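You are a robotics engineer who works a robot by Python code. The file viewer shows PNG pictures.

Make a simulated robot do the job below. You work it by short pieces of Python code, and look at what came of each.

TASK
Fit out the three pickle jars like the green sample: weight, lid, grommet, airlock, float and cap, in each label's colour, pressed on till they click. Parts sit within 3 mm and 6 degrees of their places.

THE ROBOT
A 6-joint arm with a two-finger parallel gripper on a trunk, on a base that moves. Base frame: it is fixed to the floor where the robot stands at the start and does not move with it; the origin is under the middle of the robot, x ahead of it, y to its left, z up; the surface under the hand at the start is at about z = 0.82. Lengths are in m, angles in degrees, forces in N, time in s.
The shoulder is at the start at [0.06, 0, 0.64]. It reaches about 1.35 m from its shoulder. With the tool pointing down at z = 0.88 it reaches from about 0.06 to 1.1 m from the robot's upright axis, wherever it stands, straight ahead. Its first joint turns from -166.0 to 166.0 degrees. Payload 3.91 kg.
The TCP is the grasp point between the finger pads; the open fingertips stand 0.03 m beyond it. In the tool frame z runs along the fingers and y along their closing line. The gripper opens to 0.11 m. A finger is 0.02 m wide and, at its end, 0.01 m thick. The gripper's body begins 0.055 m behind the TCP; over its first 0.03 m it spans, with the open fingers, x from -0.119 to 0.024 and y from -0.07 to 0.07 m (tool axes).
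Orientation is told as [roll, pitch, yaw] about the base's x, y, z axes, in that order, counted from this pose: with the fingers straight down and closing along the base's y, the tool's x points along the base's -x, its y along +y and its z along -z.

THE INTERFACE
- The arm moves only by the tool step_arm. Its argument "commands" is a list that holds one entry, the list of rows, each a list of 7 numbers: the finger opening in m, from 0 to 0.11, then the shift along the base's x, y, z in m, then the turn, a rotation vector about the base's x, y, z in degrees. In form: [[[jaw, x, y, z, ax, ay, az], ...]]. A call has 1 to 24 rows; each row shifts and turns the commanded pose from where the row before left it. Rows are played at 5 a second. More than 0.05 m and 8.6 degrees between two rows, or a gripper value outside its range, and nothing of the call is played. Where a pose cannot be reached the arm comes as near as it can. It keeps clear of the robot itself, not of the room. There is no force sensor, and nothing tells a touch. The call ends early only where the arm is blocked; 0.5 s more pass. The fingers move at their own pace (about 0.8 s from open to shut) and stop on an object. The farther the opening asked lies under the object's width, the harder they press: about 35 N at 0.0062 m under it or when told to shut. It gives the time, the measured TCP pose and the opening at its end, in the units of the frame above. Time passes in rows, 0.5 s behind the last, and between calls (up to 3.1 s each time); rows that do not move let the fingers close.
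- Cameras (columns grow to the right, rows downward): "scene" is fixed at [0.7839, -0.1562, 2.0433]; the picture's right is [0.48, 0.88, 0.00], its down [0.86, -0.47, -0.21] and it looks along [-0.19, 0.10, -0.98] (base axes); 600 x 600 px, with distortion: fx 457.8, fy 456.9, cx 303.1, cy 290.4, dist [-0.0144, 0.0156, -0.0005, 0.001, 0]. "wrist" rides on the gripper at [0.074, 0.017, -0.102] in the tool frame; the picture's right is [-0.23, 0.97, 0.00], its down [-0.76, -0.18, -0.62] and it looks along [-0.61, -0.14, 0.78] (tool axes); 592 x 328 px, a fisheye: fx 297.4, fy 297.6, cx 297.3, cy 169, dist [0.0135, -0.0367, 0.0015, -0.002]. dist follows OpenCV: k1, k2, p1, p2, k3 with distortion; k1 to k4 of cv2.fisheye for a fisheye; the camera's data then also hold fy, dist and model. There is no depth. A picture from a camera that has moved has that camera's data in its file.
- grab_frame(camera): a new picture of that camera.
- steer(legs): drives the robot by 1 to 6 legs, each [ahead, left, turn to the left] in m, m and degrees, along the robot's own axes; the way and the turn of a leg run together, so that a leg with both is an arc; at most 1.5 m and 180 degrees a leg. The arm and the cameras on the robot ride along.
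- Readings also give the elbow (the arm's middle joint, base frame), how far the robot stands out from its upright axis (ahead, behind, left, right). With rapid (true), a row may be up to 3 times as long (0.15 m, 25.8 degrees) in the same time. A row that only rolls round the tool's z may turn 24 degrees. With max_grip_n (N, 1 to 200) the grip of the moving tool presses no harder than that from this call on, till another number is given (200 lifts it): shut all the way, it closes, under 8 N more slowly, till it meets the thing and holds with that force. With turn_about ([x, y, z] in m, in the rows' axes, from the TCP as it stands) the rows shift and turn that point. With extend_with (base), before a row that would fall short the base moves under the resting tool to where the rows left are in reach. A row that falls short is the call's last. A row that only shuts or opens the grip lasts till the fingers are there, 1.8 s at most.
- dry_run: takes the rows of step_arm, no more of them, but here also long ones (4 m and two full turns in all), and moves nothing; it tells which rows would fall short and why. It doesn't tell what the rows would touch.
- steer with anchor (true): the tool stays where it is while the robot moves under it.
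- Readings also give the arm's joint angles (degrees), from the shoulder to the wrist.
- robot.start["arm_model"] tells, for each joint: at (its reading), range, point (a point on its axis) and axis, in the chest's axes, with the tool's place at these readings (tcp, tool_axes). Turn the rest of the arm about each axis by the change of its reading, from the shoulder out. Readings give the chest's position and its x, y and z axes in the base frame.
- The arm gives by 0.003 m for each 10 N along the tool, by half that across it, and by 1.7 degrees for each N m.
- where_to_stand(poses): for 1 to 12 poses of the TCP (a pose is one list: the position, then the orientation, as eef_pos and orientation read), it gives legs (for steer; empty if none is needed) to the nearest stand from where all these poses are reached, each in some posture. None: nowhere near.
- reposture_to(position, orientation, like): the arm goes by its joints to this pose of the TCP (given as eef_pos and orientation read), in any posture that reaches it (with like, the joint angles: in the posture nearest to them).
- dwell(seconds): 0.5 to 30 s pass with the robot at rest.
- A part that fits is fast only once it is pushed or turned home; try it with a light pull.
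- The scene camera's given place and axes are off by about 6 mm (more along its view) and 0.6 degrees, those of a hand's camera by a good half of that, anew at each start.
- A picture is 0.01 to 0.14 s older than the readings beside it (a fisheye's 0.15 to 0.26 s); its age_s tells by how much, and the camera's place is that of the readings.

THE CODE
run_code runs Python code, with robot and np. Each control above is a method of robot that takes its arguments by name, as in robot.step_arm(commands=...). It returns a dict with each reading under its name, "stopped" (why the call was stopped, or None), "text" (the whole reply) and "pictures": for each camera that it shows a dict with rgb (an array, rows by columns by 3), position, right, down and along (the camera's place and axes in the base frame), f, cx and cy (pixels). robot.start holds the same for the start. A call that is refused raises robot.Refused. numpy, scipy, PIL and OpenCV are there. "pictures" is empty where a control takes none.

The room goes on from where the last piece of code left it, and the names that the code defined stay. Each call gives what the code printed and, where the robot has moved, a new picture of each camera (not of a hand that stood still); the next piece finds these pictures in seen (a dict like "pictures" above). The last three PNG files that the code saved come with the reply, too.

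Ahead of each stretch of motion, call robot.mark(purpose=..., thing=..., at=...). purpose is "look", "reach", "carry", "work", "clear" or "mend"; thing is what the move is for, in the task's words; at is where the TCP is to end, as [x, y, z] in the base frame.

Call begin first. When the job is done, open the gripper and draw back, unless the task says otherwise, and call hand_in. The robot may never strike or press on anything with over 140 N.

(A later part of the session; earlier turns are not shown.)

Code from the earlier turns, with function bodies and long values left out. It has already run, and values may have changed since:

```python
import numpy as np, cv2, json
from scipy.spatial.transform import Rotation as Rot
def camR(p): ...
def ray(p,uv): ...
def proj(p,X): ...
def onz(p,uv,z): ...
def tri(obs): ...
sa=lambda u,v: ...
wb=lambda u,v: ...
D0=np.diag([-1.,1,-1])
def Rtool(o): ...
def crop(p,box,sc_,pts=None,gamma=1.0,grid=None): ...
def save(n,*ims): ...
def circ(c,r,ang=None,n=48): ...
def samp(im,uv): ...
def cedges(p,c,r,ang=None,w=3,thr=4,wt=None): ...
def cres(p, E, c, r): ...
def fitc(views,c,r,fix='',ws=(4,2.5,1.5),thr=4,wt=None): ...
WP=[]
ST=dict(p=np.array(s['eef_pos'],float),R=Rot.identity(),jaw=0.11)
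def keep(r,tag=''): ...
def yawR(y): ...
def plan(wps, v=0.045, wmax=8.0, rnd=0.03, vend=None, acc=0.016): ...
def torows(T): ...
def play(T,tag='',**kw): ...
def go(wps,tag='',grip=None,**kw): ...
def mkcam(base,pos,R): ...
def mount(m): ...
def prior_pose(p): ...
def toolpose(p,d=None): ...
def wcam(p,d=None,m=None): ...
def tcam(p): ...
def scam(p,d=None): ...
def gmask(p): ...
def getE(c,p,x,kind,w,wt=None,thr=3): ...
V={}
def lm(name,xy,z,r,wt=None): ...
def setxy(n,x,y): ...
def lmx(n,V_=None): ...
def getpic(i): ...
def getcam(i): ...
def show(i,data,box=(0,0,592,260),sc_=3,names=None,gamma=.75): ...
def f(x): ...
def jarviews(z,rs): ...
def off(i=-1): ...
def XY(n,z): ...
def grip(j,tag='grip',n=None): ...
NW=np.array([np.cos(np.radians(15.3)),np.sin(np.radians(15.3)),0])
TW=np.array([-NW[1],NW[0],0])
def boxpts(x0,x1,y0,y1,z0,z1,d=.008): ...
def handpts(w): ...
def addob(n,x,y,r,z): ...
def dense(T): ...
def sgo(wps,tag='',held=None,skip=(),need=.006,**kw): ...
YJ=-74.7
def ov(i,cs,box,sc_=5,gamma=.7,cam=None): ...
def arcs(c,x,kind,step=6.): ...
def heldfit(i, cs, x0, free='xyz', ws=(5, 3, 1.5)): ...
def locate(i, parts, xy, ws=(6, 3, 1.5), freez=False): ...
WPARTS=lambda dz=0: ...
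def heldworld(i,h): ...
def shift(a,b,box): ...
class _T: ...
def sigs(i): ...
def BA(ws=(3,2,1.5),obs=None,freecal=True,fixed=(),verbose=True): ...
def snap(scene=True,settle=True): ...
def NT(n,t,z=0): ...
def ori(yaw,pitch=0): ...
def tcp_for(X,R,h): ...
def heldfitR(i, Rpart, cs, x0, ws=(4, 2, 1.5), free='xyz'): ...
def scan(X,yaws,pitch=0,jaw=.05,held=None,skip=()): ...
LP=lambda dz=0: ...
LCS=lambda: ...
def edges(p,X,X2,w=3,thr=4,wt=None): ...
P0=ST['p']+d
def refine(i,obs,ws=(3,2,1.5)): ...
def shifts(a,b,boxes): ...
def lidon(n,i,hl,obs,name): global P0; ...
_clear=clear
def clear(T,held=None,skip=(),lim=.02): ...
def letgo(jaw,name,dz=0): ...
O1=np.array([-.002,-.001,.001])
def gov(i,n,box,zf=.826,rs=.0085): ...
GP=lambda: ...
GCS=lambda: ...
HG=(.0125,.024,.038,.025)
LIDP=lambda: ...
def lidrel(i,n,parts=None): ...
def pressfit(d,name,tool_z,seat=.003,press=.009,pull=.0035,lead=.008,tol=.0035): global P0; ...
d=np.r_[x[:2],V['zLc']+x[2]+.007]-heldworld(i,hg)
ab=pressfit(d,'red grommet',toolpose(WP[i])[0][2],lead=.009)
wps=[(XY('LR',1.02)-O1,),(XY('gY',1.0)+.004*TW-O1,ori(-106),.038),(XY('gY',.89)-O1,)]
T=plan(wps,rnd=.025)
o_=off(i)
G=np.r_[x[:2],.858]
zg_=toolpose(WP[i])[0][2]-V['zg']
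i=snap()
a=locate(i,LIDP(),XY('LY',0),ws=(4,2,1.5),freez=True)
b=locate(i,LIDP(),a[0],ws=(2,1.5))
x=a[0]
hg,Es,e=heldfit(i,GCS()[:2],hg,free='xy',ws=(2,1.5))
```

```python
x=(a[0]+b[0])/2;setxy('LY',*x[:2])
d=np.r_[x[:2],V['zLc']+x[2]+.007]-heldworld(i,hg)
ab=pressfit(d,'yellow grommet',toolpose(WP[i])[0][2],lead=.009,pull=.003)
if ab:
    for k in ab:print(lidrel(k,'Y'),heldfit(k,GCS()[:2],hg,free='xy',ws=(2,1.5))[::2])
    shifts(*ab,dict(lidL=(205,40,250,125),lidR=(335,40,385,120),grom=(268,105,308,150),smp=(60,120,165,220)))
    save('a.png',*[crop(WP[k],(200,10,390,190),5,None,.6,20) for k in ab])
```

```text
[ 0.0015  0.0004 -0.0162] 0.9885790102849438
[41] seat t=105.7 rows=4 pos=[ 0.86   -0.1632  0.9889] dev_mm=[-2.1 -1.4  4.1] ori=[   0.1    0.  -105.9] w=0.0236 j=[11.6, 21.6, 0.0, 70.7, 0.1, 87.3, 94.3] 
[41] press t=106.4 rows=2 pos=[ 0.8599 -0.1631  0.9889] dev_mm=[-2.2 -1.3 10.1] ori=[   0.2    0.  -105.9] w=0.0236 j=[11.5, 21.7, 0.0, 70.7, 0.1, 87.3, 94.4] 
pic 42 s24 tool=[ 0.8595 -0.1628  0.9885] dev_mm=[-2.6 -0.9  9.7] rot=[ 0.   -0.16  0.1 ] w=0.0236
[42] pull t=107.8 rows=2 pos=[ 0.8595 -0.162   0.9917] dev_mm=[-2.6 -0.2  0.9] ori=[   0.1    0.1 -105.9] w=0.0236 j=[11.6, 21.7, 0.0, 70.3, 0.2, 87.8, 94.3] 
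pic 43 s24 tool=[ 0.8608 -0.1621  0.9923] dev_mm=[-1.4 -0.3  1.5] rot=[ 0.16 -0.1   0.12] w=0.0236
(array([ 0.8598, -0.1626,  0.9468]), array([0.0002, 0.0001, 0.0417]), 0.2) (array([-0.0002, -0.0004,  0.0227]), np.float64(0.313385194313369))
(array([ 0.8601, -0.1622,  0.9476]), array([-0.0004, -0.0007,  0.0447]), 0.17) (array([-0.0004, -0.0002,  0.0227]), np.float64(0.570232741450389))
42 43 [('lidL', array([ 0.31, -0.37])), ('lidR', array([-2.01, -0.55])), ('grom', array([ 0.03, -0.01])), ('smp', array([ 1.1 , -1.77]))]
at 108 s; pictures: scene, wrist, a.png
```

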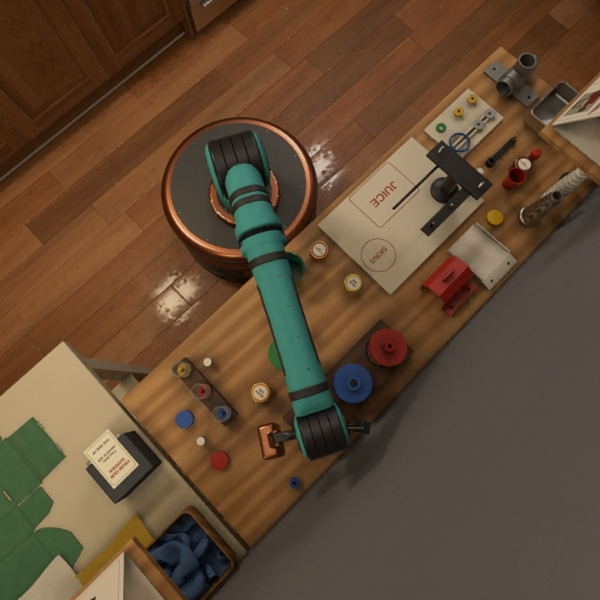

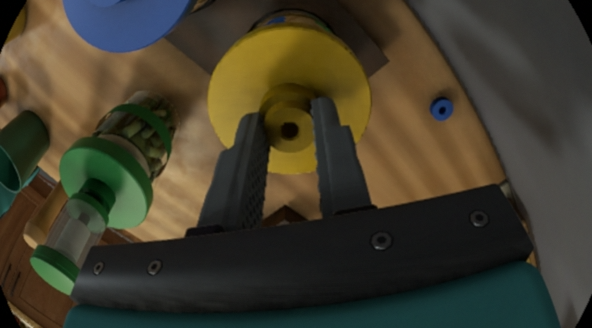

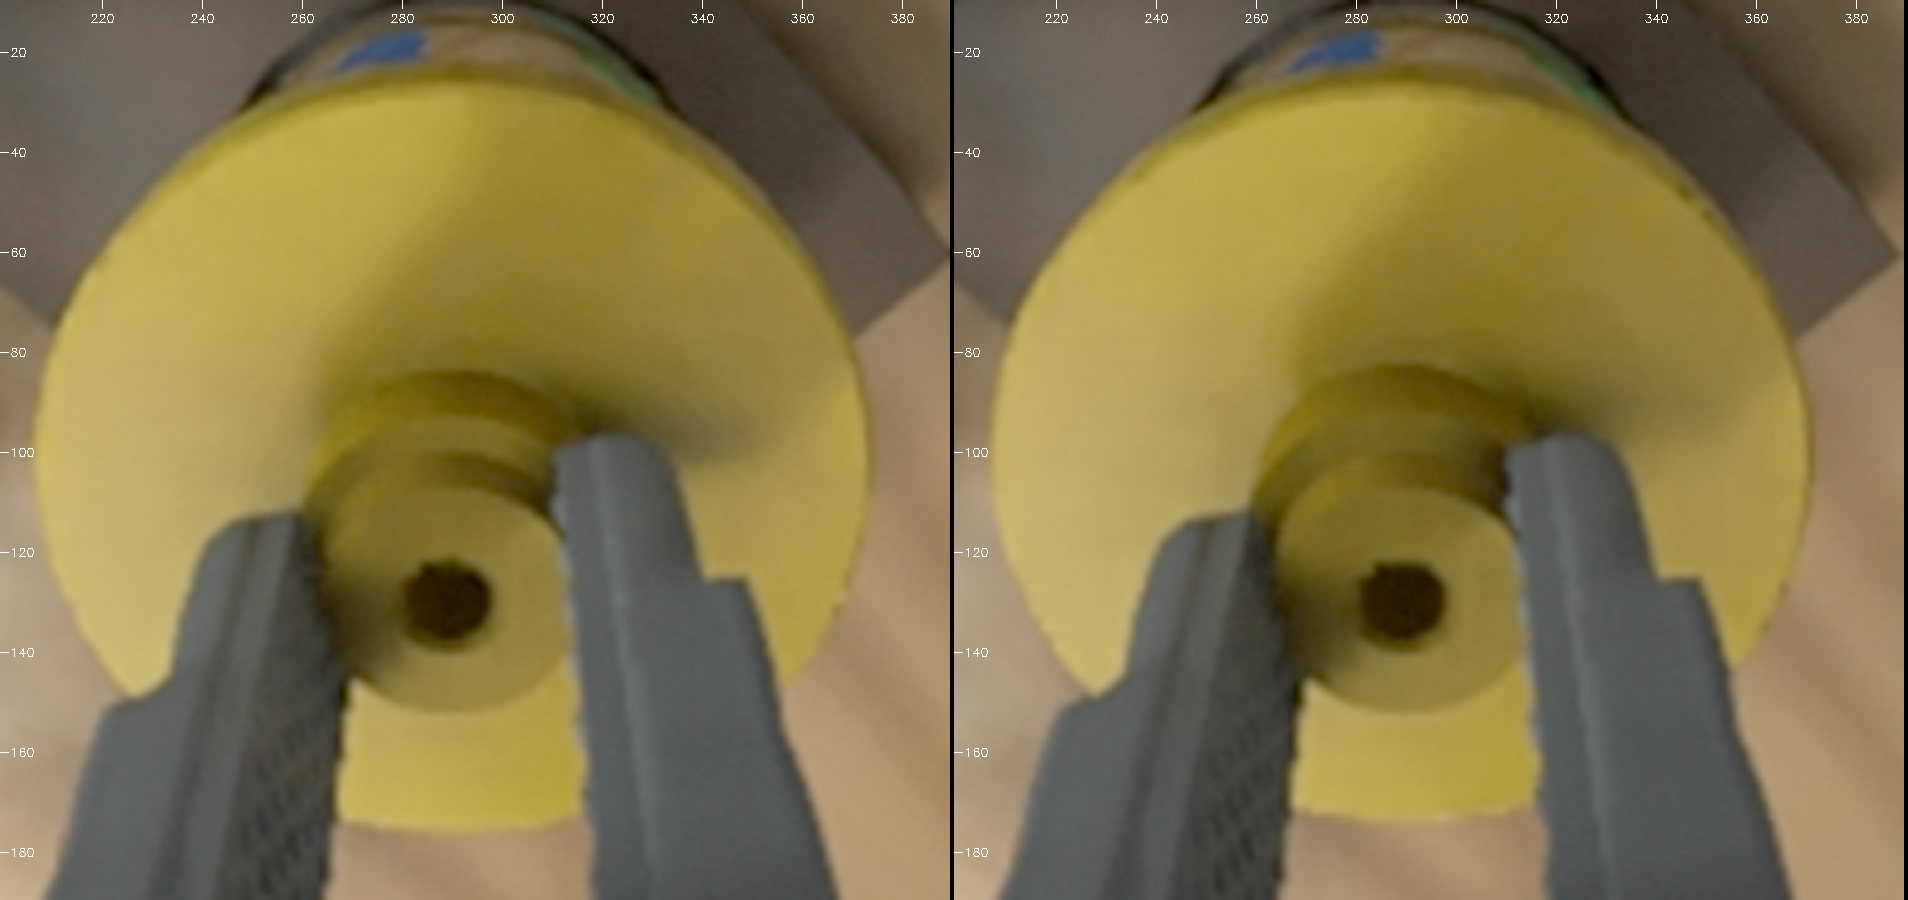

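```python
robot.mark(purpose='mend',thing='yellow grommet',at=list(P0))
R_=ST['R'];Pn=P0+[-.0003,-.0003,0]
play([(Pn+[0,0,-.0005],R_,0.),(Pn+[0,0,-.0005],R_,.031),(Pn+[0,0,.0018],R_,.031)],'reopen');grip(0.0);i=snap(False)
X,rel,e=lidrel(i,'Y');print(X,rel,e)
hg,Es,e=heldfit(i,GCS()[:2],(0,0,rel[2]-.0195),free='xy',ws=(3,2,1.5));print('held',hg,e)
save('a.png',crop(WP[i],(200,10,390,190),5,None,.6,20))
```

```text
[43] reopen t=109.3 rows=3 pos=[ 0.8595 -0.1648  0.9898] dev_mm=[-2.3 -2.7  0.2] ori=[   0.     0.1 -105.9] w=0.031 j=[11.6, 21.7, 0.0, 70.5, 0.2, 87.6, 94.3] 
[43] grip t=109.9 rows=1 pos=[ 0.8594 -0.1629  0.9904] dev_mm=[-2.4 -0.8  0.8] ori=[  -0.3    0.2 -105.8] w=0.0237 j=[11.6, 21.8, 0.0, 70.3, 0.3, 87.8, 94.3] 
pic 44 s24 tool=[ 0.8598 -0.1618  0.9907] dev_mm=[-2.1  0.3  1.1] rot=[0.3  0.16 0.12] w=0.0237
[ 0.8591 -0.1622  0.947 ] [-0.0007 -0.0004  0.0437] 0.24
held [-0.0014 -0.0005  0.0242] 0.38831578481668927
at 110 s; pictures: scene, wrist, a.png
```

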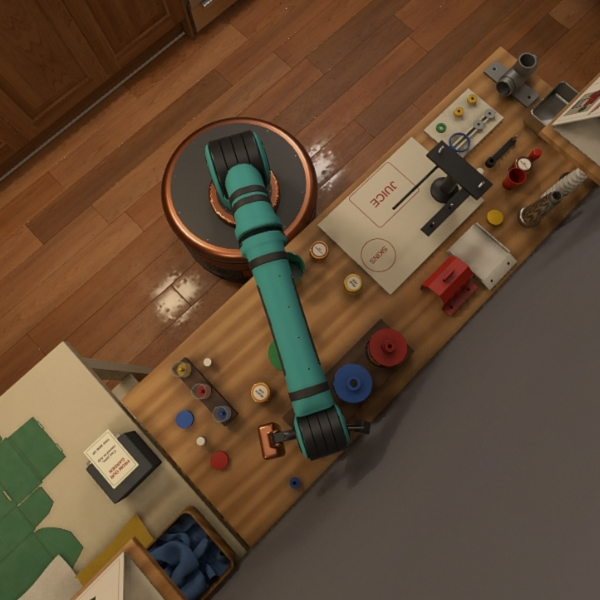

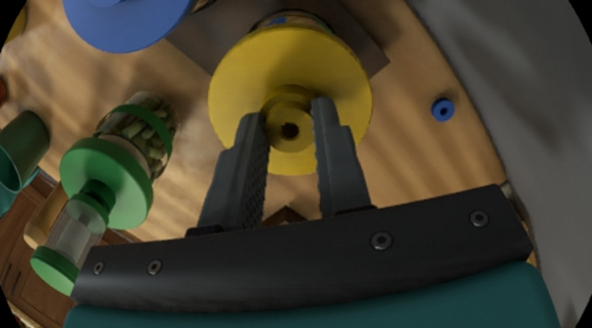

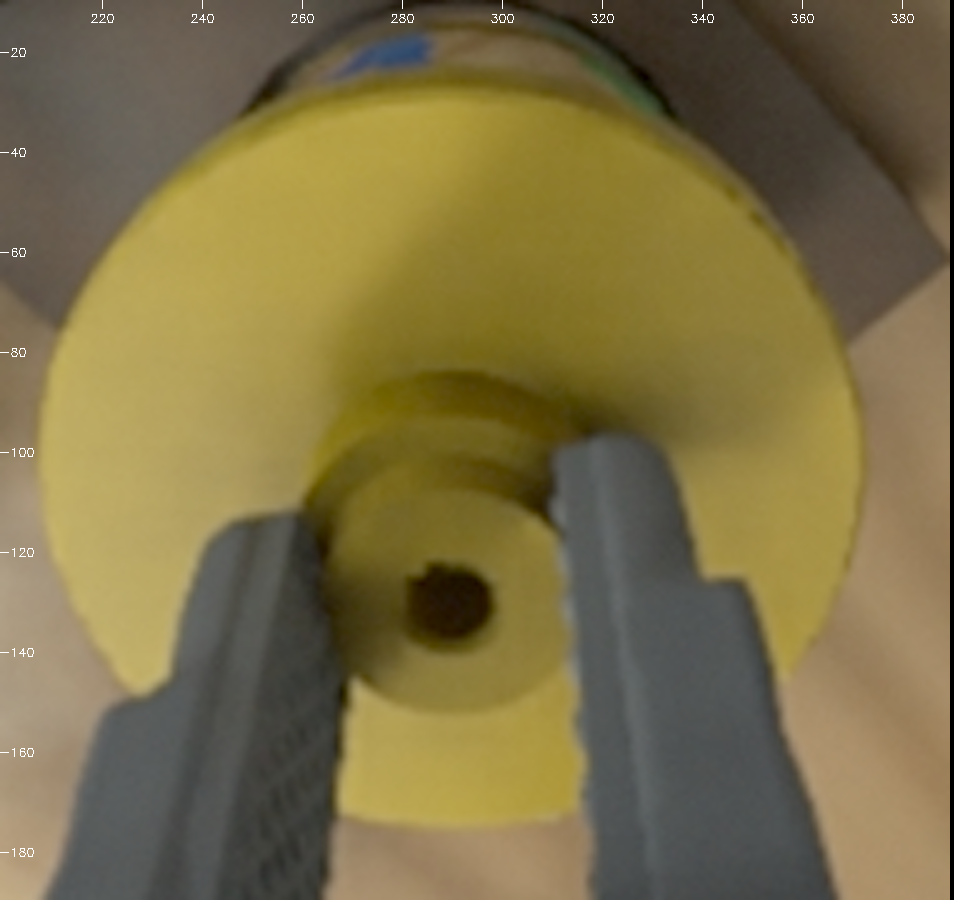

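```python
P0=ST['p'].copy()
robot.mark(purpose='mend',thing='yellow grommet',at=list(P0))
R_=ST['R']
play([(P0+[0,0,z],R_,0.) for z in(.005,.010,.011,.007,.003,0,-.003,-.006,-.0095)],'clear, press');a=snap(False)
go([(P0+[0,0,.003],)],'pull',v=.008,acc=.008);b=snap(False);ab=(a,b)
for k in ab:print(lidrel(k,'Y'),heldfit(k,GCS()[:2],hg,free='xy',ws=(2,1.5))[::2])
shifts(*ab,dict(lidL=(205,40,250,125),lidR=(335,40,385,120),grom=(268,105,308,150),smp=(60,120,165,220)))
```

```text
[44] clear, press t=112.5 rows=9 pos=[ 0.8586 -0.1628  0.988 ] dev_mm=[-3.2 -0.7  7.9] ori=[   0.     0.3 -105.9] w=0.0237 j=[11.6, 21.7, 0.0, 70.6, 0.3, 87.4, 94.3] 
pic 45 s24 tool=[ 0.859  -0.1631  0.9886] dev_mm=[-2.9 -1.   8.5] rot=[ 0.26 -0.07  0.12] w=0.0237
[45] pull t=113.9 rows=2 pos=[ 0.8604 -0.1642  0.9903] dev_mm=[-1.4 -2.1 -2.3] ori=[  -0.2    0.3 -106. ] w=0.0237 j=[11.6, 21.7, 0.0, 70.3, 0.3, 87.8, 94.3] 
pic 46 s24 tool=[ 0.8602 -0.1636  0.9906] dev_mm=[-1.7 -1.4 -2. ] rot=[0.35 0.08 0.01] w=0.0237
(array([ 0.8591, -0.1633,  0.9465]), array([-0.0003,  0.0002,  0.0421]), 0.21) (array([-0.0014, -0.0004,  0.0242]), np.float64(0.33521767291086946))
(array([ 0.8602, -0.1638,  0.9484]), array([-0.0004,  0.0002,  0.0422]), 0.22) (array([-0.0013, -0.0004,  0.0242]), np.float64(0.3413562066780027))
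45 46 [('lidL', array([ 0.09, -0.12])), ('lidR', array([-0.34, -0.61])), ('grom', array([0.03, 0.01])), ('smp', array([ 0.56, -1.97]))]
at 114 s; pictures: scene, wrist
```

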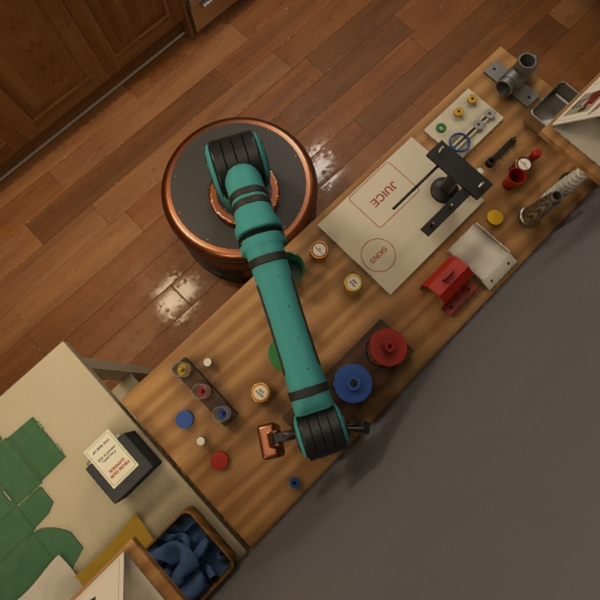

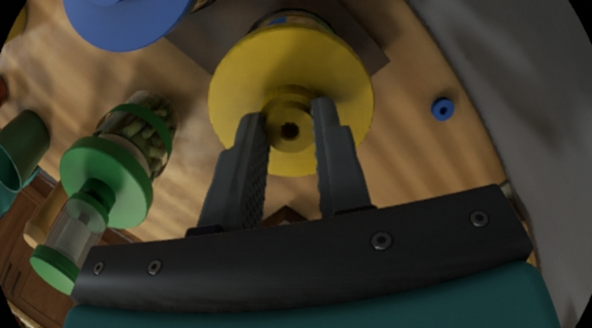

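```python
_=[addob(n,V[n+'.x'],V[n+'.y'],r_,z) for n,r_,z in(('cR',.023,.832),('cB',.023,.832),('f1',.011,.851),('f2',.011,.851))]
addob('jYc',V['LY.x'],V['LY.y'],.016,.967)
for k,n_ in enumerate(np.arange(.45,.64,.03)):addob(f'rack{k}',*NT(n_,-.54)[:2],.026,.848)
for k,t_ in enumerate(np.arange(-.41,-.1,.05)):addob(f'tray{k}',*NT(.7855,t_)[:2],.068,.846)
def grasp_pose(Xaxis,zlow,yaw,pitch,inset=.003):
    R=ori(yaw,pitch);M=R.as_matrix()@D0
    if pitch==0:return np.r_[Xaxis[:2],zlow+.03],R
    sx=-1 if pitch>0 else 1
    hx=ori(yaw).as_matrix()@D0@[sx,0,0]
    corner=np.r_[Xaxis[:2],zlow]+inset*hx
    return corner-M@[sx*.0095,0,.03],R
res=[]
for pitch in list(range(-50,-19,5))+list(range(20,41,3)):
    for yaw in range(-185,30,10):
        G,R=grasp_pose(XY('gB',0),.8285,yaw,pitch)
        w=_clear([(G,R,.036)],None,(),.04);m=sorted([(v[0],k) for k,v in w.items()])[:2];res.append((m[0][0],yaw,pitch,m))
res.sort(reverse=True)
for q in res[:14]:print(q)
```

```text
(0.0221, 15, -50, [(0.0221, ('cam', 'table')), (0.0228, ('bracket', 'wall'))])
(0.0178, -165, 35, [(0.0178, ('bracket', 'table')), (0.0233, ('cam', 'wall'))])
(0.0176, -155, 35, [(0.0176, ('cam', 'wall')), (0.0178, ('bracket', 'table'))])
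(0.0171, 25, -50, [(0.0171, ('bracket', 'wall')), (0.0221, ('cam', 'table'))])
(0.0156, 5, -50, [(0.0156, ('cam', 'tray0')), (0.0167, ('bracket', 'wall'))])
(0.0152, -165, 32, [(0.0152, ('cam', 'wall')), (0.0237, ('fingers', 'wall'))])
(0.0124, -145, 35, [(0.0124, ('cam', 'wall')), (0.0154, ('fingers', 'wall'))])
(0.0106, -135, 38, [(0.0106, ('bracket', 'table')), (0.0123, ('fingers', 'wall'))])
(0.0106, -145, 38, [(0.0106, ('bracket', 'table')), (0.016, ('fingers', 'wall'))])
(0.0106, -155, 38, [(0.0106, ('bracket', 'table')), (0.0204, ('fingers', 'wall'))])
(0.0106, -165, 38, [(0.0106, ('bracket', 'table')), (0.0238, ('bracket', 'tray0'))])
(0.0099, -175, 32, [(0.0099, ('bracket', 'tray0')), (0.0161, ('cam', 'wall'))])
(0.0096, -155, 32, [(0.0096, ('cam', 'wall')), (0.0192, ('fingers', 'wall'))])
(0.0095, 15, -45, [(0.0095, ('bracket', 'wall')), (0.0265, ('fingers', 'wall'))])
at 114 s; pictures: none, as the robot has not moved
```

```python
GB,RB=grasp_pose(XY('gB',0),.8288,-160,34);print(GB,GB@NW)
addob('jam',.7345,-.2545,.026,.872)
P0=P0-[0,0,.0016]
sv=dict(ST);ST.update(p=P0.copy(),jaw=.036)
wps=[(XY('LY',1.02)-O1,),(NT(.80,-.50,1.0),ori(-150,18)),(GB+[0,0,.075]-.005*NW-O1,RB),(GB+[0,0,.028]-O1,)]
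T=plan(wps,rnd=.04);print(clear(dense(T)[3:],lim=.025));ST.update(sv)
print(robot.dry_run(commands=[torows(T)])['text'])
```

```text
[ 0.9578 -0.2887  0.859 ] 0.8477121437375601
{('fingers', 'jYc'): (0.0149, 4), ('cam', 'wall'): (0.0146, 18), ('fingers', 'wall'): (0.0197, 20)}
every row is in reach
at 114 s; pictures: scene, wrist
```

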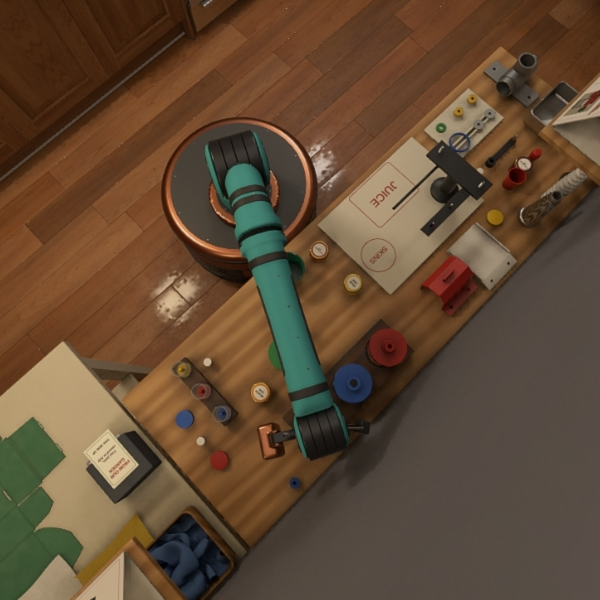

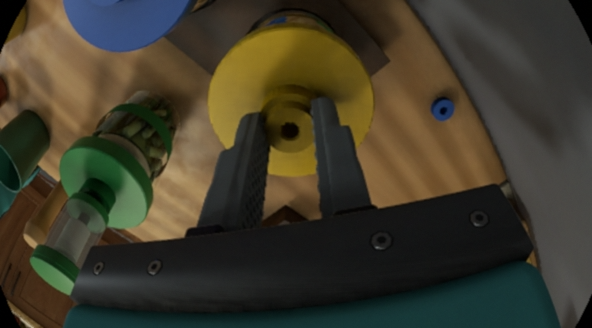

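```python
from scipy.spatial.transform import Slerp
def plan(wps,v=.045,wmax=8.0,rnd=.03,vend=None,acc=.016):
    P=[ST['p'].copy()];Rs=[ST['R']];J=[ST['jaw']]
    for w in wps:
        P.append(np.array(w[0],float));Rs.append(Rs[-1] if len(w)<2 or w[1] is None else yawR(w[1]));J.append(J[-1] if len(w)<3 or w[2] is None else w[2])
    an=np.r_[0,np.cumsum([np.degrees((b*a.inv()).magnitude())+1e-6 for a,b in zip(Rs[:-1],Rs[1:])])];k=v/wmax
    SL=Slerp(an,Rot.concatenate(Rs));Q=np.c_[np.array(P),an*k,J]
    nrm=lambda d:np.maximum(np.linalg.norm(d[...,:3],axis=-1),np.abs(d[...,3]))+1e-9
    pts=[Q[0]]
    for i in range(1,len(Q)-1):
        a=Q[i-1]-Q[i];b=Q[i+1]-Q[i];r=min(rnd,nrm(a)*.5,nrm(b)*.5);A=Q[i]+a/nrm(a)*r;B=Q[i]+b/nrm(b)*r
        for t in np.linspace(0,1,9):pts.append((1-t)**2*A+2*t*(1-t)*Q[i]+t*t*B)
    pts.append(Q[-1]);pts=np.array(pts);L=np.r_[0,np.cumsum(nrm(np.diff(pts,axis=0)))]
    n=1
    while True:
        i=np.arange(n);sp=np.minimum(v,np.minimum(acc*(i+1),(acc*(n-i) if vend is None else vend+acc*.7*(n-1-i))))
        if sp.sum()>=L[-1]-1e-9:break
        n+=1
    u=np.cumsum(sp)/sp.sum()*L[-1];T=np.array([np.interp(u,L,pts[:,c]) for c in range(5)]).T
    out=[(t[:3],SL(np.clip(t[3]/k,0,an[-1])),float(t[4])) for t in T];out[-1]=(P[-1],Rs[-1],J[-1])
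    return out
letgo(.036,'yellow grommet')
robot.mark(purpose='reach',thing='blue grommet',at=list(GB))
wps=[(XY('LY',1.02)-O1,),(NT(.79,-.50,1.0),ori(-150,20)),(GB+[0,0,.075]-.012*NW-O1,RB),(GB+[0,0,.028]-.002*NW-O1,)]
T=plan(wps,rnd=.04);w=clear(dense(T)[4:],lim=.025);print(w);assert min(v[0] for v in w.values())>.01
play(T,'gB hover');i=snap()
x,Es,e=locate(i,GP(),XY('gB',0),ws=(5,2,1.5));print(x,e,XY('gB',0))
save('a.png',ov(i,[[*x[:2],V['zg'],V['rg']],[*x[:2],V['zg'],V['rgh']],[*x[:2],V['zgf'],V['rg']]],(220,70,380,210),7))
```

```text
[46] set, open t=115.2 rows=2 pos=[ 0.8602 -0.1641  0.9884] dev_mm=[-1.6 -2.   0.4] ori=[  -0.2    0.3 -106. ] w=0.0358 j=[11.6, 21.8, 0.0, 70.3, 0.3, 87.8, 94.2] 
{('fingers', 'jYc'): (0.0151, 3), ('cam', 'wall'): (0.0176, 19), ('fingers', 'wall'): (0.0217, 19)}
[46] gB hover t=118.1 rows=12 pos=[ 0.9563 -0.2883  0.886 ] dev_mm=[-1.6 -0.   0. ] ori=[  -0.2   34.1 -160. ] w=0.0358 j=[22.7, 26.6, 0.0, 77.5, 28.7, 53.0, 124.3] 
pic 47 s25 tool=[ 0.9562 -0.2884  0.8864] dev_mm=[-1.7 -0.2  0.5] rot=[ 0.18 -0.07  0.13] w=0.0358
[ 0.9695 -0.2846  0.    ] 0.34 [ 0.969  -0.2847  0.    ]
at 119 s; pictures: scene, wrist, a.png
```

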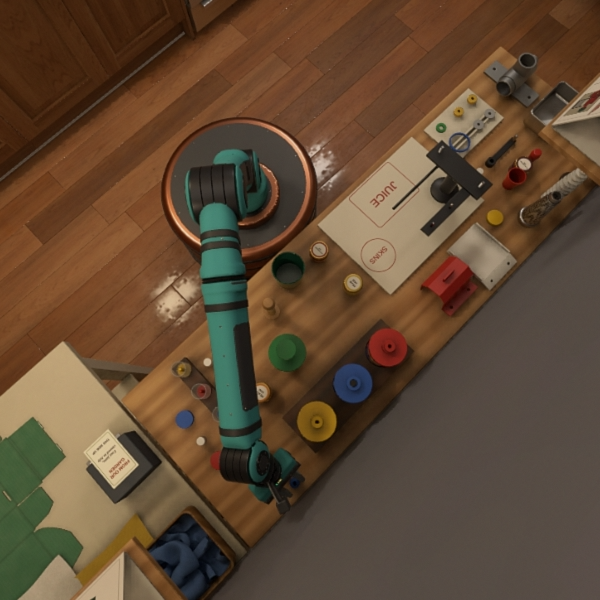

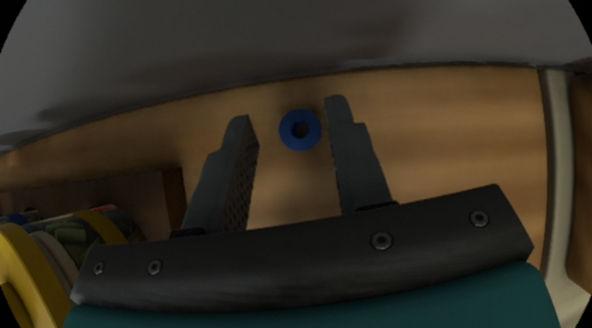

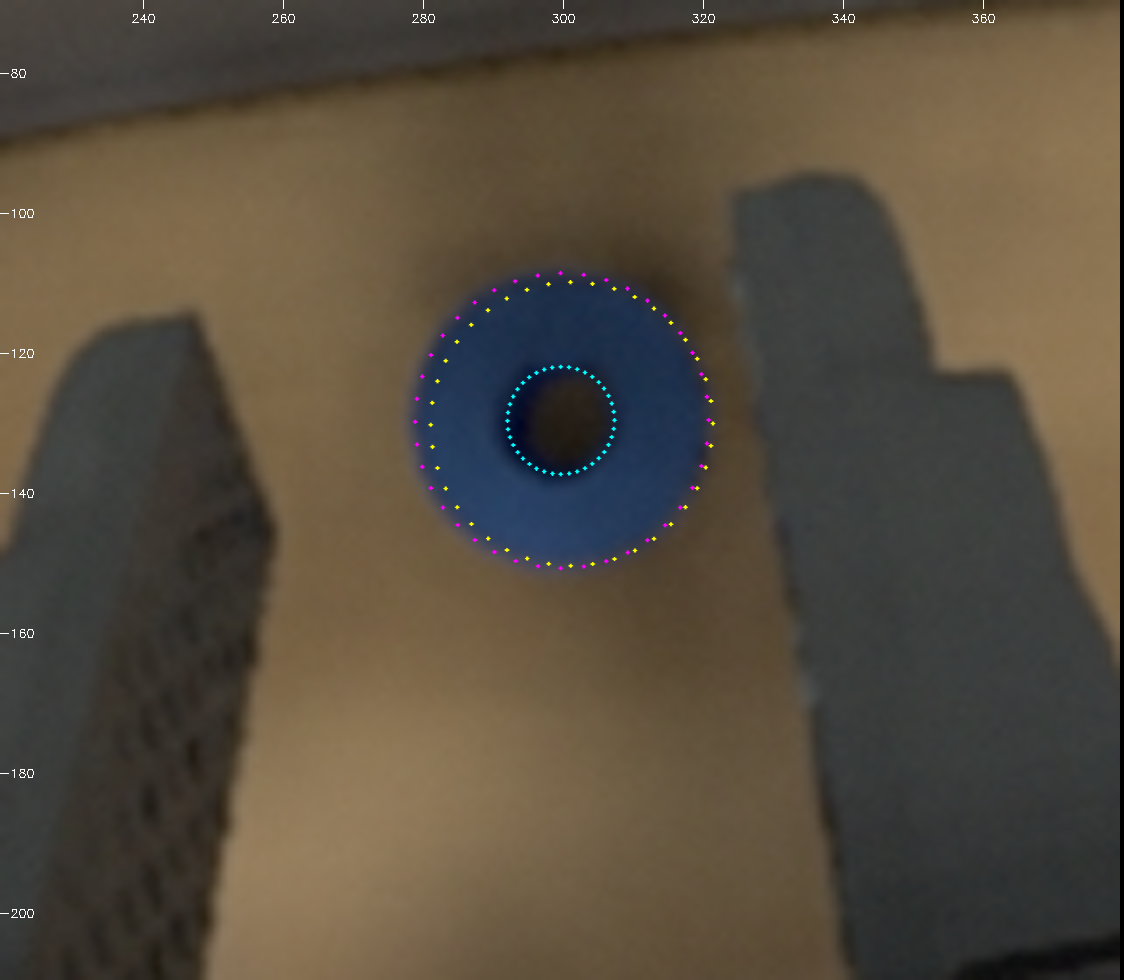

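```python
o_=off(i);GB,RB=grasp_pose(x,.8276,-160,34,inset=.0028)
sgo([(GB-o_,)],'gB down',vend=.005);grip(0.0);i=snap(False)
t,R=toolpose(WP[i]);RP=R.T@ori(-160).as_matrix()@D0;h0=R.T@(np.r_[x[:2],V['zg']]-t)
GC2=[(0,V['rg'],'all',None),(0,V['rgh'],'all',None)]
hg,Es,e=heldfitR(i,RP,GC2,h0,free='xy');print(h0,hg,e,heldfitR(i,RP,GC2,h0)[::2]);print('low corner',(t+R@[-.0095,0,.03]))
save('a.png',crop(WP[i],(230,80,360,190),8,[np.vstack(Es)],.55,10))
for y in(-100,-110,-120):
    Rj=ori(y,34);G=tcp_for(XY('LB',.9665),Rj,hg);print(y,_clear([(G,Rj,.024)],None,('jB','jBc'),.04))
```

```text
clearance {('cam', 'wall'): (0.0154, 5), ('fingers', 'wall'): (0.0196, 5), ('bracket', 'table'): (0.0189, 5)}
[47] gB down t=119.6 rows=3 pos=[ 0.9583 -0.2911  0.8581] dev_mm=[-1.9 -2.7  0.8] ori=[  -0.2   34.1 -160. ] w=0.0358 j=[22.7, 27.4, 0.0, 79.2, 29.7, 50.8, 122.7] 
[47] grip t=120.2 rows=1 pos=[ 0.9585 -0.2891  0.858 ] dev_mm=[-1.7 -0.7  0.7] ori=[  -0.3   34.1 -160. ] w=0.0225 j=[22.6, 27.4, 0.0, 79.3, 29.7, 50.8, 122.7] 
pic 48 s25 tool=[ 0.9588 -0.2893  0.8581] dev_mm=[-1.4 -0.9  0.7] rot=[ 0.26 -0.03  0.22] w=0.022
[-0.004  -0.0007  0.0267] [-0.0031 -0.0004  0.0273] 0.32 (array([0.0009, 0.0009, 0.0189]), 0.11)
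low corner [ 0.9672 -0.2861  0.8279]
-100 {('bracket', 'jY'): (0.0219, 0), ('bracket', 'jYc'): (0.0165, 0)}
-110 {('bracket', 'jY'): (0.0248, 0), ('bracket', 'smp'): (0.0333, 0), ('bracket', 'smptop'): (0.0376, 0), ('bracket', 'jYc'): (0.0318, 0)}
-120 {('bracket', 'jY'): (0.038, 0), ('bracket', 'smp'): (0.0299, 0), ('bracket', 'smptop'): (0.0118, 0)}
at 121 s; pictures: scene, wrist, a.png
```

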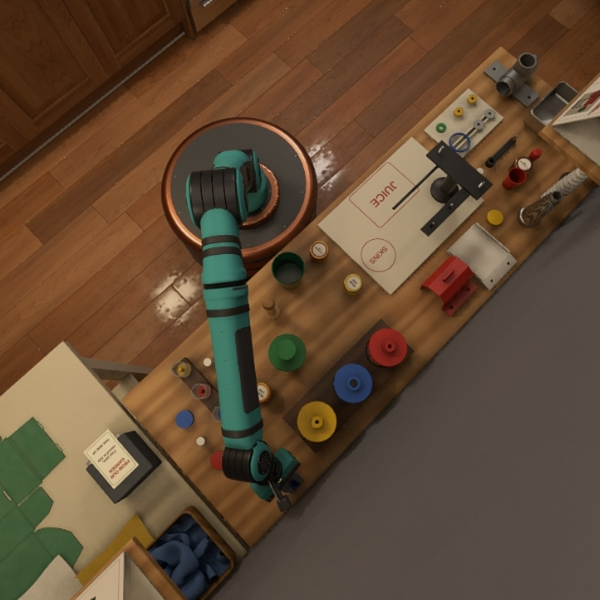

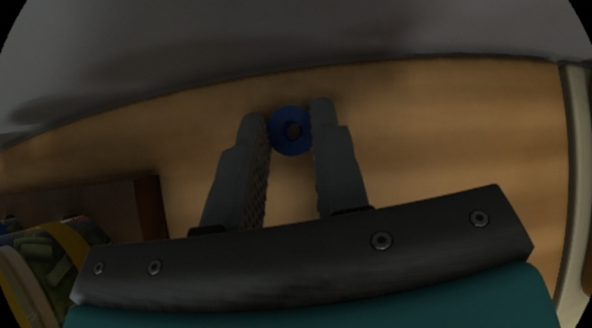

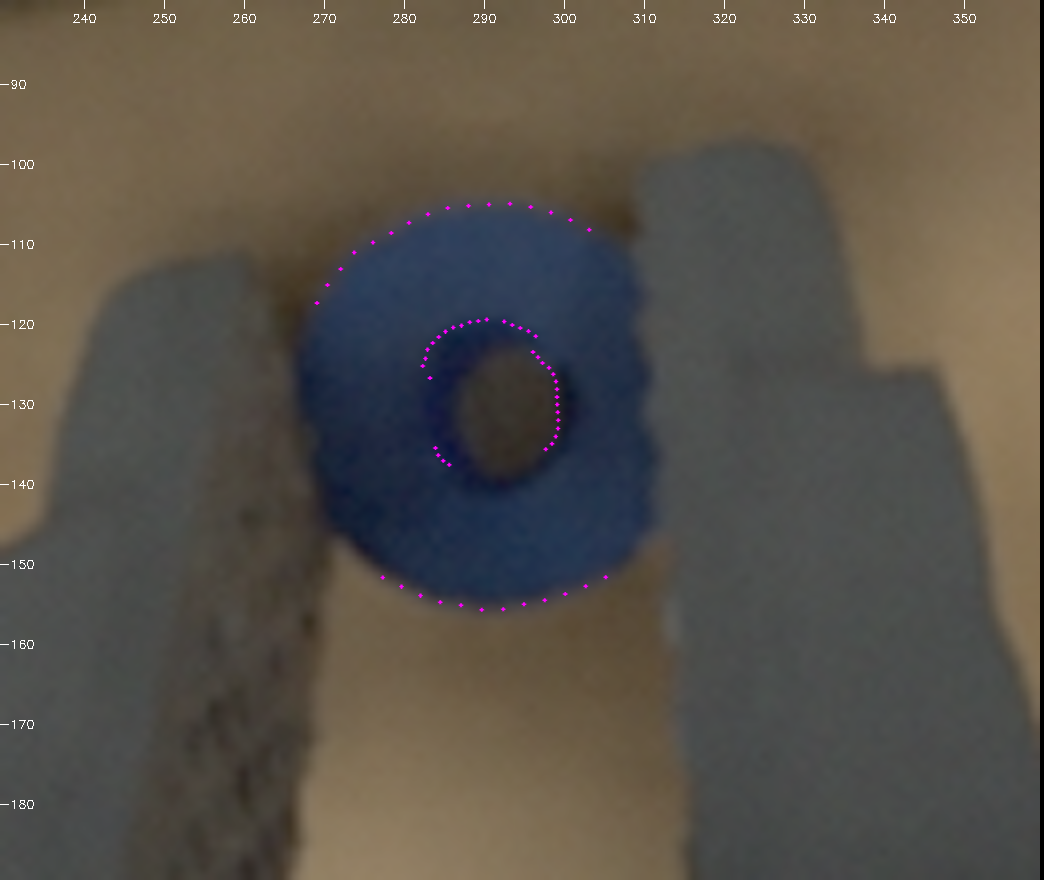

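```python
YB=-108;Rj=ori(YB,34);hg=np.array([-.0033,-.0002,.027])
GJ=tcp_for(XY('LB',.9665),Rj,hg)
robot.mark(purpose='carry',thing='blue grommet',at=list(GJ))
wps=[(ST['p']+[0,0,.04]-.004*NW,),(NT(.815,-.515,1.02),ori(-135,34)),(NT(.79,-.40,1.035),Rj),(GJ+[0,0,.04]-O1,),(GJ+[0,0,.016]-O1,)]
sgo(wps,'gB over lid',rnd=.035,vend=.006,need=.005);i=snap()
LA=[(V['zL'],V['rl'],np.arange(0,360,4.),None)]
a=locate(i,LA,XY('LB',0),ws=(4,2,1.5),freez=True);print(a[::2],XY('LB',0));x=a[0]
t,R=toolpose(WP[i]);RP=R.T@ori(YB).as_matrix()@D0
GC3=[(0,V['rg'],np.arange(0,360,4.),None)]
hg2,Es,e=heldfitR(i,RP,GC3,hg,free='xy');print('held',hg2,e,heldworld(i,hg2))
save('a.png',crop(WP[i],(190,20,400,230),6,[np.vstack(a[1]+Es),proj(getcam(i),circ([*x[:2],V['zLc']+x[2]],V['rlc'],n=30))],.55,20))
```

```text
clearance {('cam', 'wall'): (0.0162, 0), ('fingers', 'jBc'): (0.0153, 27)}
[48] gB over lid t=124.1 rows=14 pos=[ 0.8215 -0.059   1.0068] dev_mm=[-2.1 -0.7  1.1] ori=[   0.2   33.8 -108.1] w=0.022 j=[13.1, 14.3, 0.0, 82.9, 34.3, 80.9, 90.0] 
pic 49 s26 tool=[ 0.8219 -0.0584  1.0065] dev_mm=[-1.6 -0.1  0.7] rot=[-0.15 -0.03 -0.13] w=0.022
(array([ 0.826 , -0.0468, -0.0013]), 0.22) [ 0.8252 -0.0475  0.    ]
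held [-0.0032 -0.0003  0.0271] 0.14 [ 0.8255 -0.0465  0.9822]
at 125 s; pictures: scene, wrist, a.png
```

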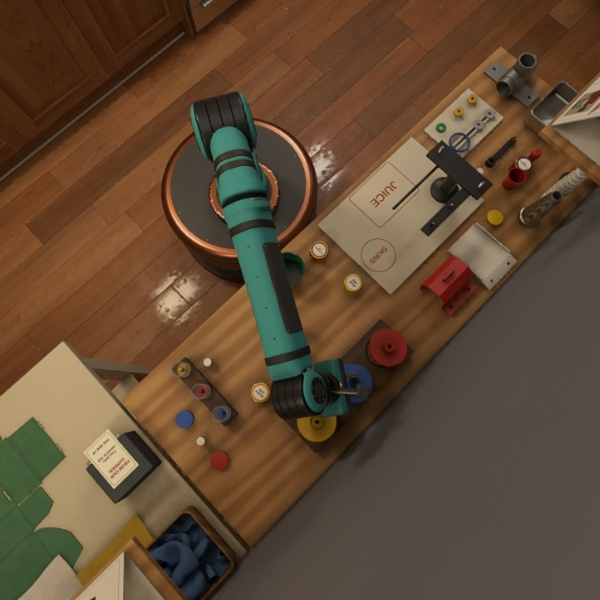

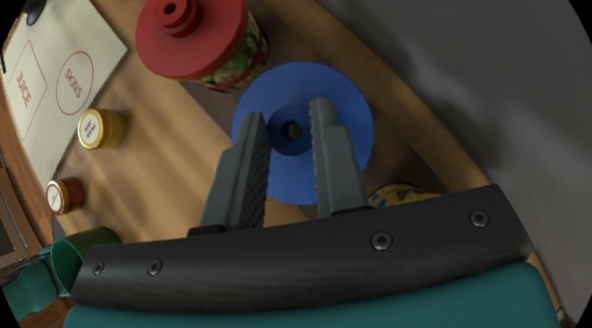

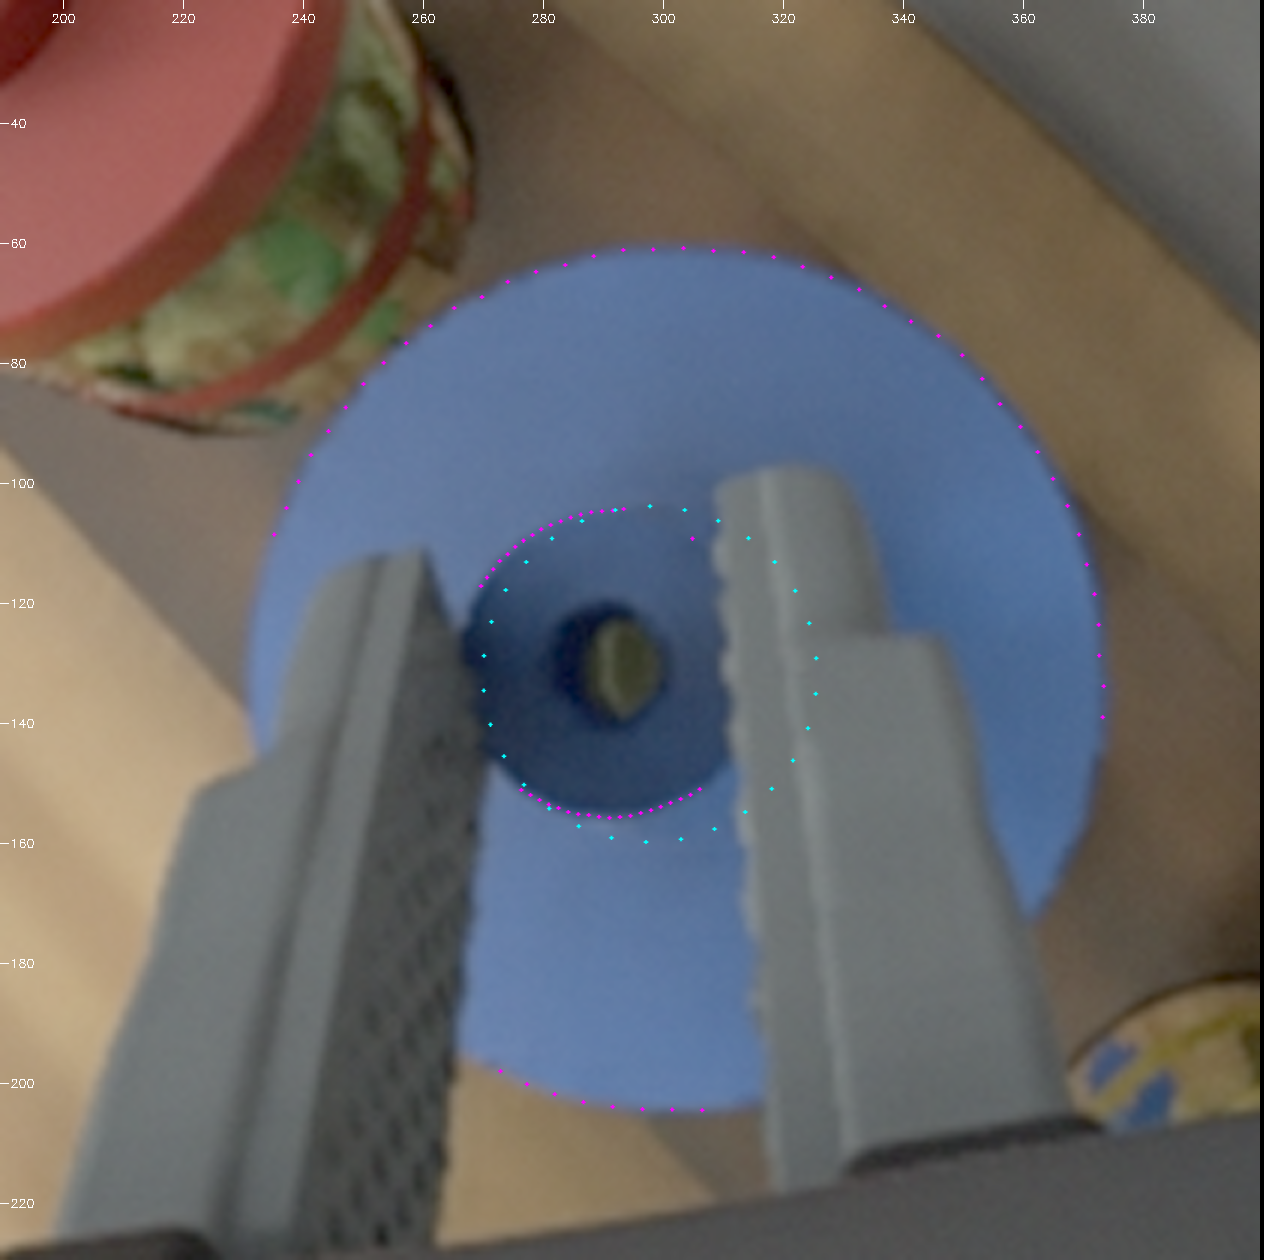

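```python
setxy('LB',*x[:2]);hg=hg2
d=np.r_[x[:2],V['zLc']-.0007+.007]-heldworld(i,hg);P0=ST['p']+d;zt=toolpose(WP[i])[0][2]+d[2];print(d,zt)
u=ori(YB).apply([-1,0,0]);pv=np.array([0,0,-1.])+.27*u
robot.mark(purpose='work',thing='blue grommet',at=list(P0))
r=go([(P0+[0,0,.009],),(P0+[0,0,0],),(P0+.003*pv,)],'seat',v=.007,acc=.004,vend=.003)
if r['eef_pos'][2]<zt+.0035:
    go([(P0+.008*pv,)],'press',v=.004,acc=.004);a=snap(False)
    go([(P0-.0028*pv,)],'pull',v=.008,acc=.008);b=snap(False);ab=(a,b)
    for k in ab:
        X,rel,e=lidrel(k,'B',LA);t,R=toolpose(WP[k]);h=heldfitR(k,RP,GC3,hg,free='xy');print(X,X-t,e,h[::2],heldworld(k,h[0]))
    shifts(*ab,dict(lidT=(255,50,350,90),lidB=(272,190,312,215),grom=(272,105,308,150),red=(135,5,240,90)))
    save('a.png',*[crop(WP[k],(215,40,390,220),5,None,.55,20) for k in ab])
```

```text
[ 0.0005 -0.0003 -0.0161] 0.9903590174205448
[49] seat t=125.7 rows=4 pos=[ 0.8222 -0.06    0.9888] dev_mm=[-2.1 -2.1  2.2] ori=[  -0.1   34.  -108.2] w=0.022 j=[13.1, 14.6, 0.0, 84.3, 34.5, 79.8, 89.1] 
[49] press t=126.2 rows=2 pos=[ 0.822  -0.0601  0.9887] dev_mm=[-2.7 -3.5  7.1] ori=[   0.1   34.2 -108.2] w=0.022 j=[13.1, 14.6, 0.0, 84.5, 34.7, 79.5, 88.9] 
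pic 50 s26 tool=[ 0.822  -0.0593  0.9896] dev_mm=[-2.7 -2.7  7.9] rot=[ 0.24 -0.21 -0.11] w=0.022
[50] pull t=127.7 rows=2 pos=[ 0.8215 -0.0598  0.9908] dev_mm=[-2.3 -0.4 -1.6] ori=[  -0.1   33.8 -108.1] w=0.022 j=[13.1, 14.4, 0.0, 84.3, 34.3, 79.8, 89.1] 
pic 51 s26 tool=[ 0.822  -0.06    0.9912] dev_mm=[-1.7 -0.7 -1.2] rot=[-0.2   0.06 -0.1 ] w=0.022
[ 0.8257 -0.0475  0.9466] [ 0.0037  0.0117 -0.0429] 0.23 (array([-0.0032, -0.0004,  0.0271]), 0.15) [ 0.8256 -0.0472  0.9654]
[ 0.8255 -0.0487  0.948 ] [ 0.0034  0.0114 -0.0432] 0.24 (array([-0.0032, -0.0003,  0.0271]), 0.19) [ 0.8256 -0.0482  0.9669]
50 51 [('lidT', array([ 0.58, -0.31])), ('lidB', array([ 3.78, -0.3 ])), ('grom', array([-0.  , -0.11])), ('red', array([ 1.45, -1.37]))]
at 128 s; pictures: scene, wrist, a.png
```

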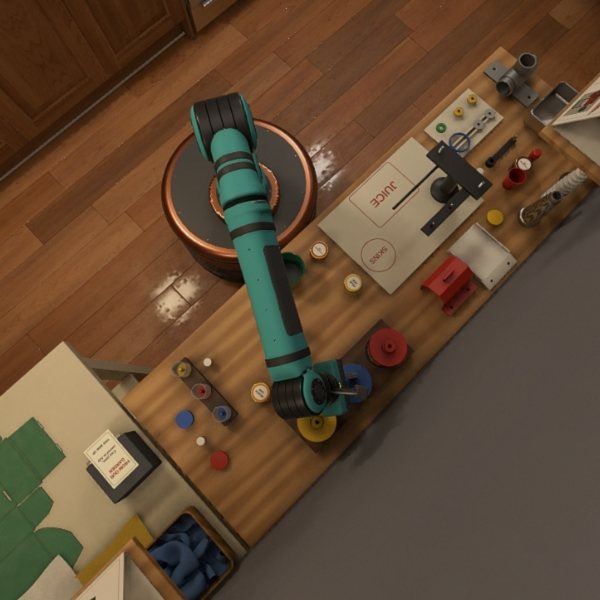

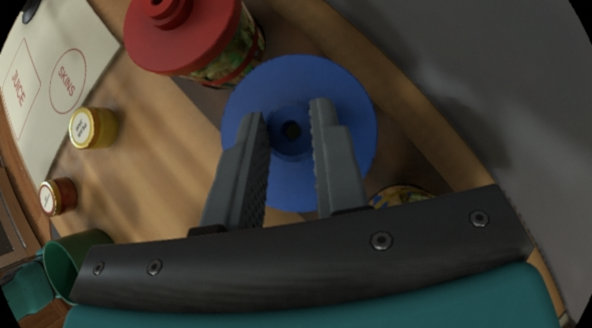

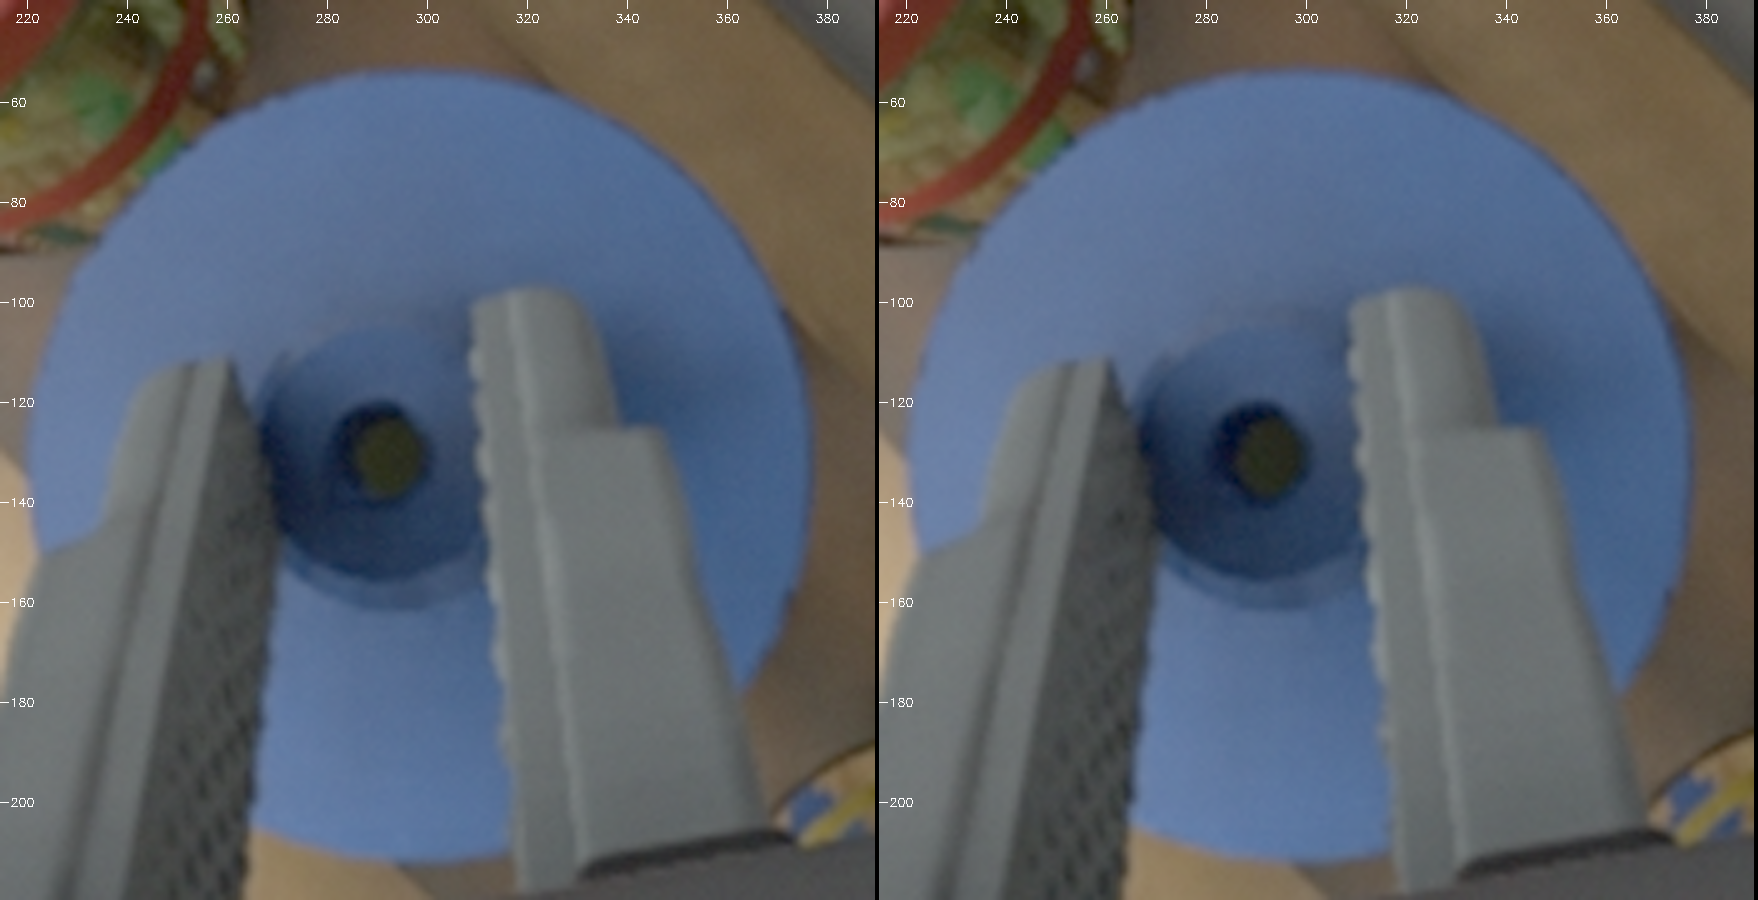

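```python
letgo(.036,'blue grommet',-.0008)
addob('jBc',V['LB.x'],V['LB.y'],.016,.967)
robot.mark(purpose='reach',thing='red airlock',at=list(XY('aR',.895)))
wps=[(ST['p']+[0,0,.04],),(NT(.75,-.45,1.03),ori(-88,12),.05),(XY('aR',1.0)-O1,ori(YJ),.056),(XY('aR',.952)-O1,)]
T=plan(wps,rnd=.04);w=clear(dense(T)[3:],lim=.025);print(w);assert min([v[0] for v in w.values()]+[1])>.008
play(T,'aR hover');i=snap()
V.update(za0=.845,za1=.851,ra=.0185,zar=.909,rar=.0185,zat=.893,rat=.0035)
for n in'YBR':lm('a0'+n,'a'+n,'za0','ra');lm('a1'+n,'a'+n,'za1','ra');lm('ar'+n,'a'+n,'zar','rar');lm('at'+n,'a'+n,'zat','rat')
save('a.png',ov(i,[[lmx(k+n) for n in'YBR'] for k in('a0','a1','ar','at')],(110,0,490,200),5,.6))
save('b.png',crop(WP[i],(210,10,370,170),8,None,.6,10))
```

```text
[51] set, open t=129.2 rows=2 pos=[ 0.8213 -0.0596  0.989 ] dev_mm=[-2.7 -1.   0.2] ori=[  -0.1   33.8 -108.1] w=0.0361 j=[13.1, 14.5, 0.0, 84.4, 34.3, 79.7, 89.1] 
{('fingers', 'aR'): (0.0129, 22), ('fingers', 'aB'): (0.0177, 22), ('fingers', 'aY'): (0.0209, 22)}
[51] aR hover t=132.4 rows=13 pos=[ 0.6624 -0.3763  0.9501] dev_mm=[-2.7 -0.3 -0.9] ori=[ -0.1   0.2 -74.4] w=0.056 j=[32.1, 11.2, 0.0, 89.2, 0.1, 79.6, 42.3] 
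pic 52 s27 tool=[ 0.6624 -0.376   0.9502] dev_mm=[-2.7  0.  -0.8] rot=[0.22 0.2  0.28] w=0.056
at 133 s; pictures: scene, wrist, a.png, b.png
```

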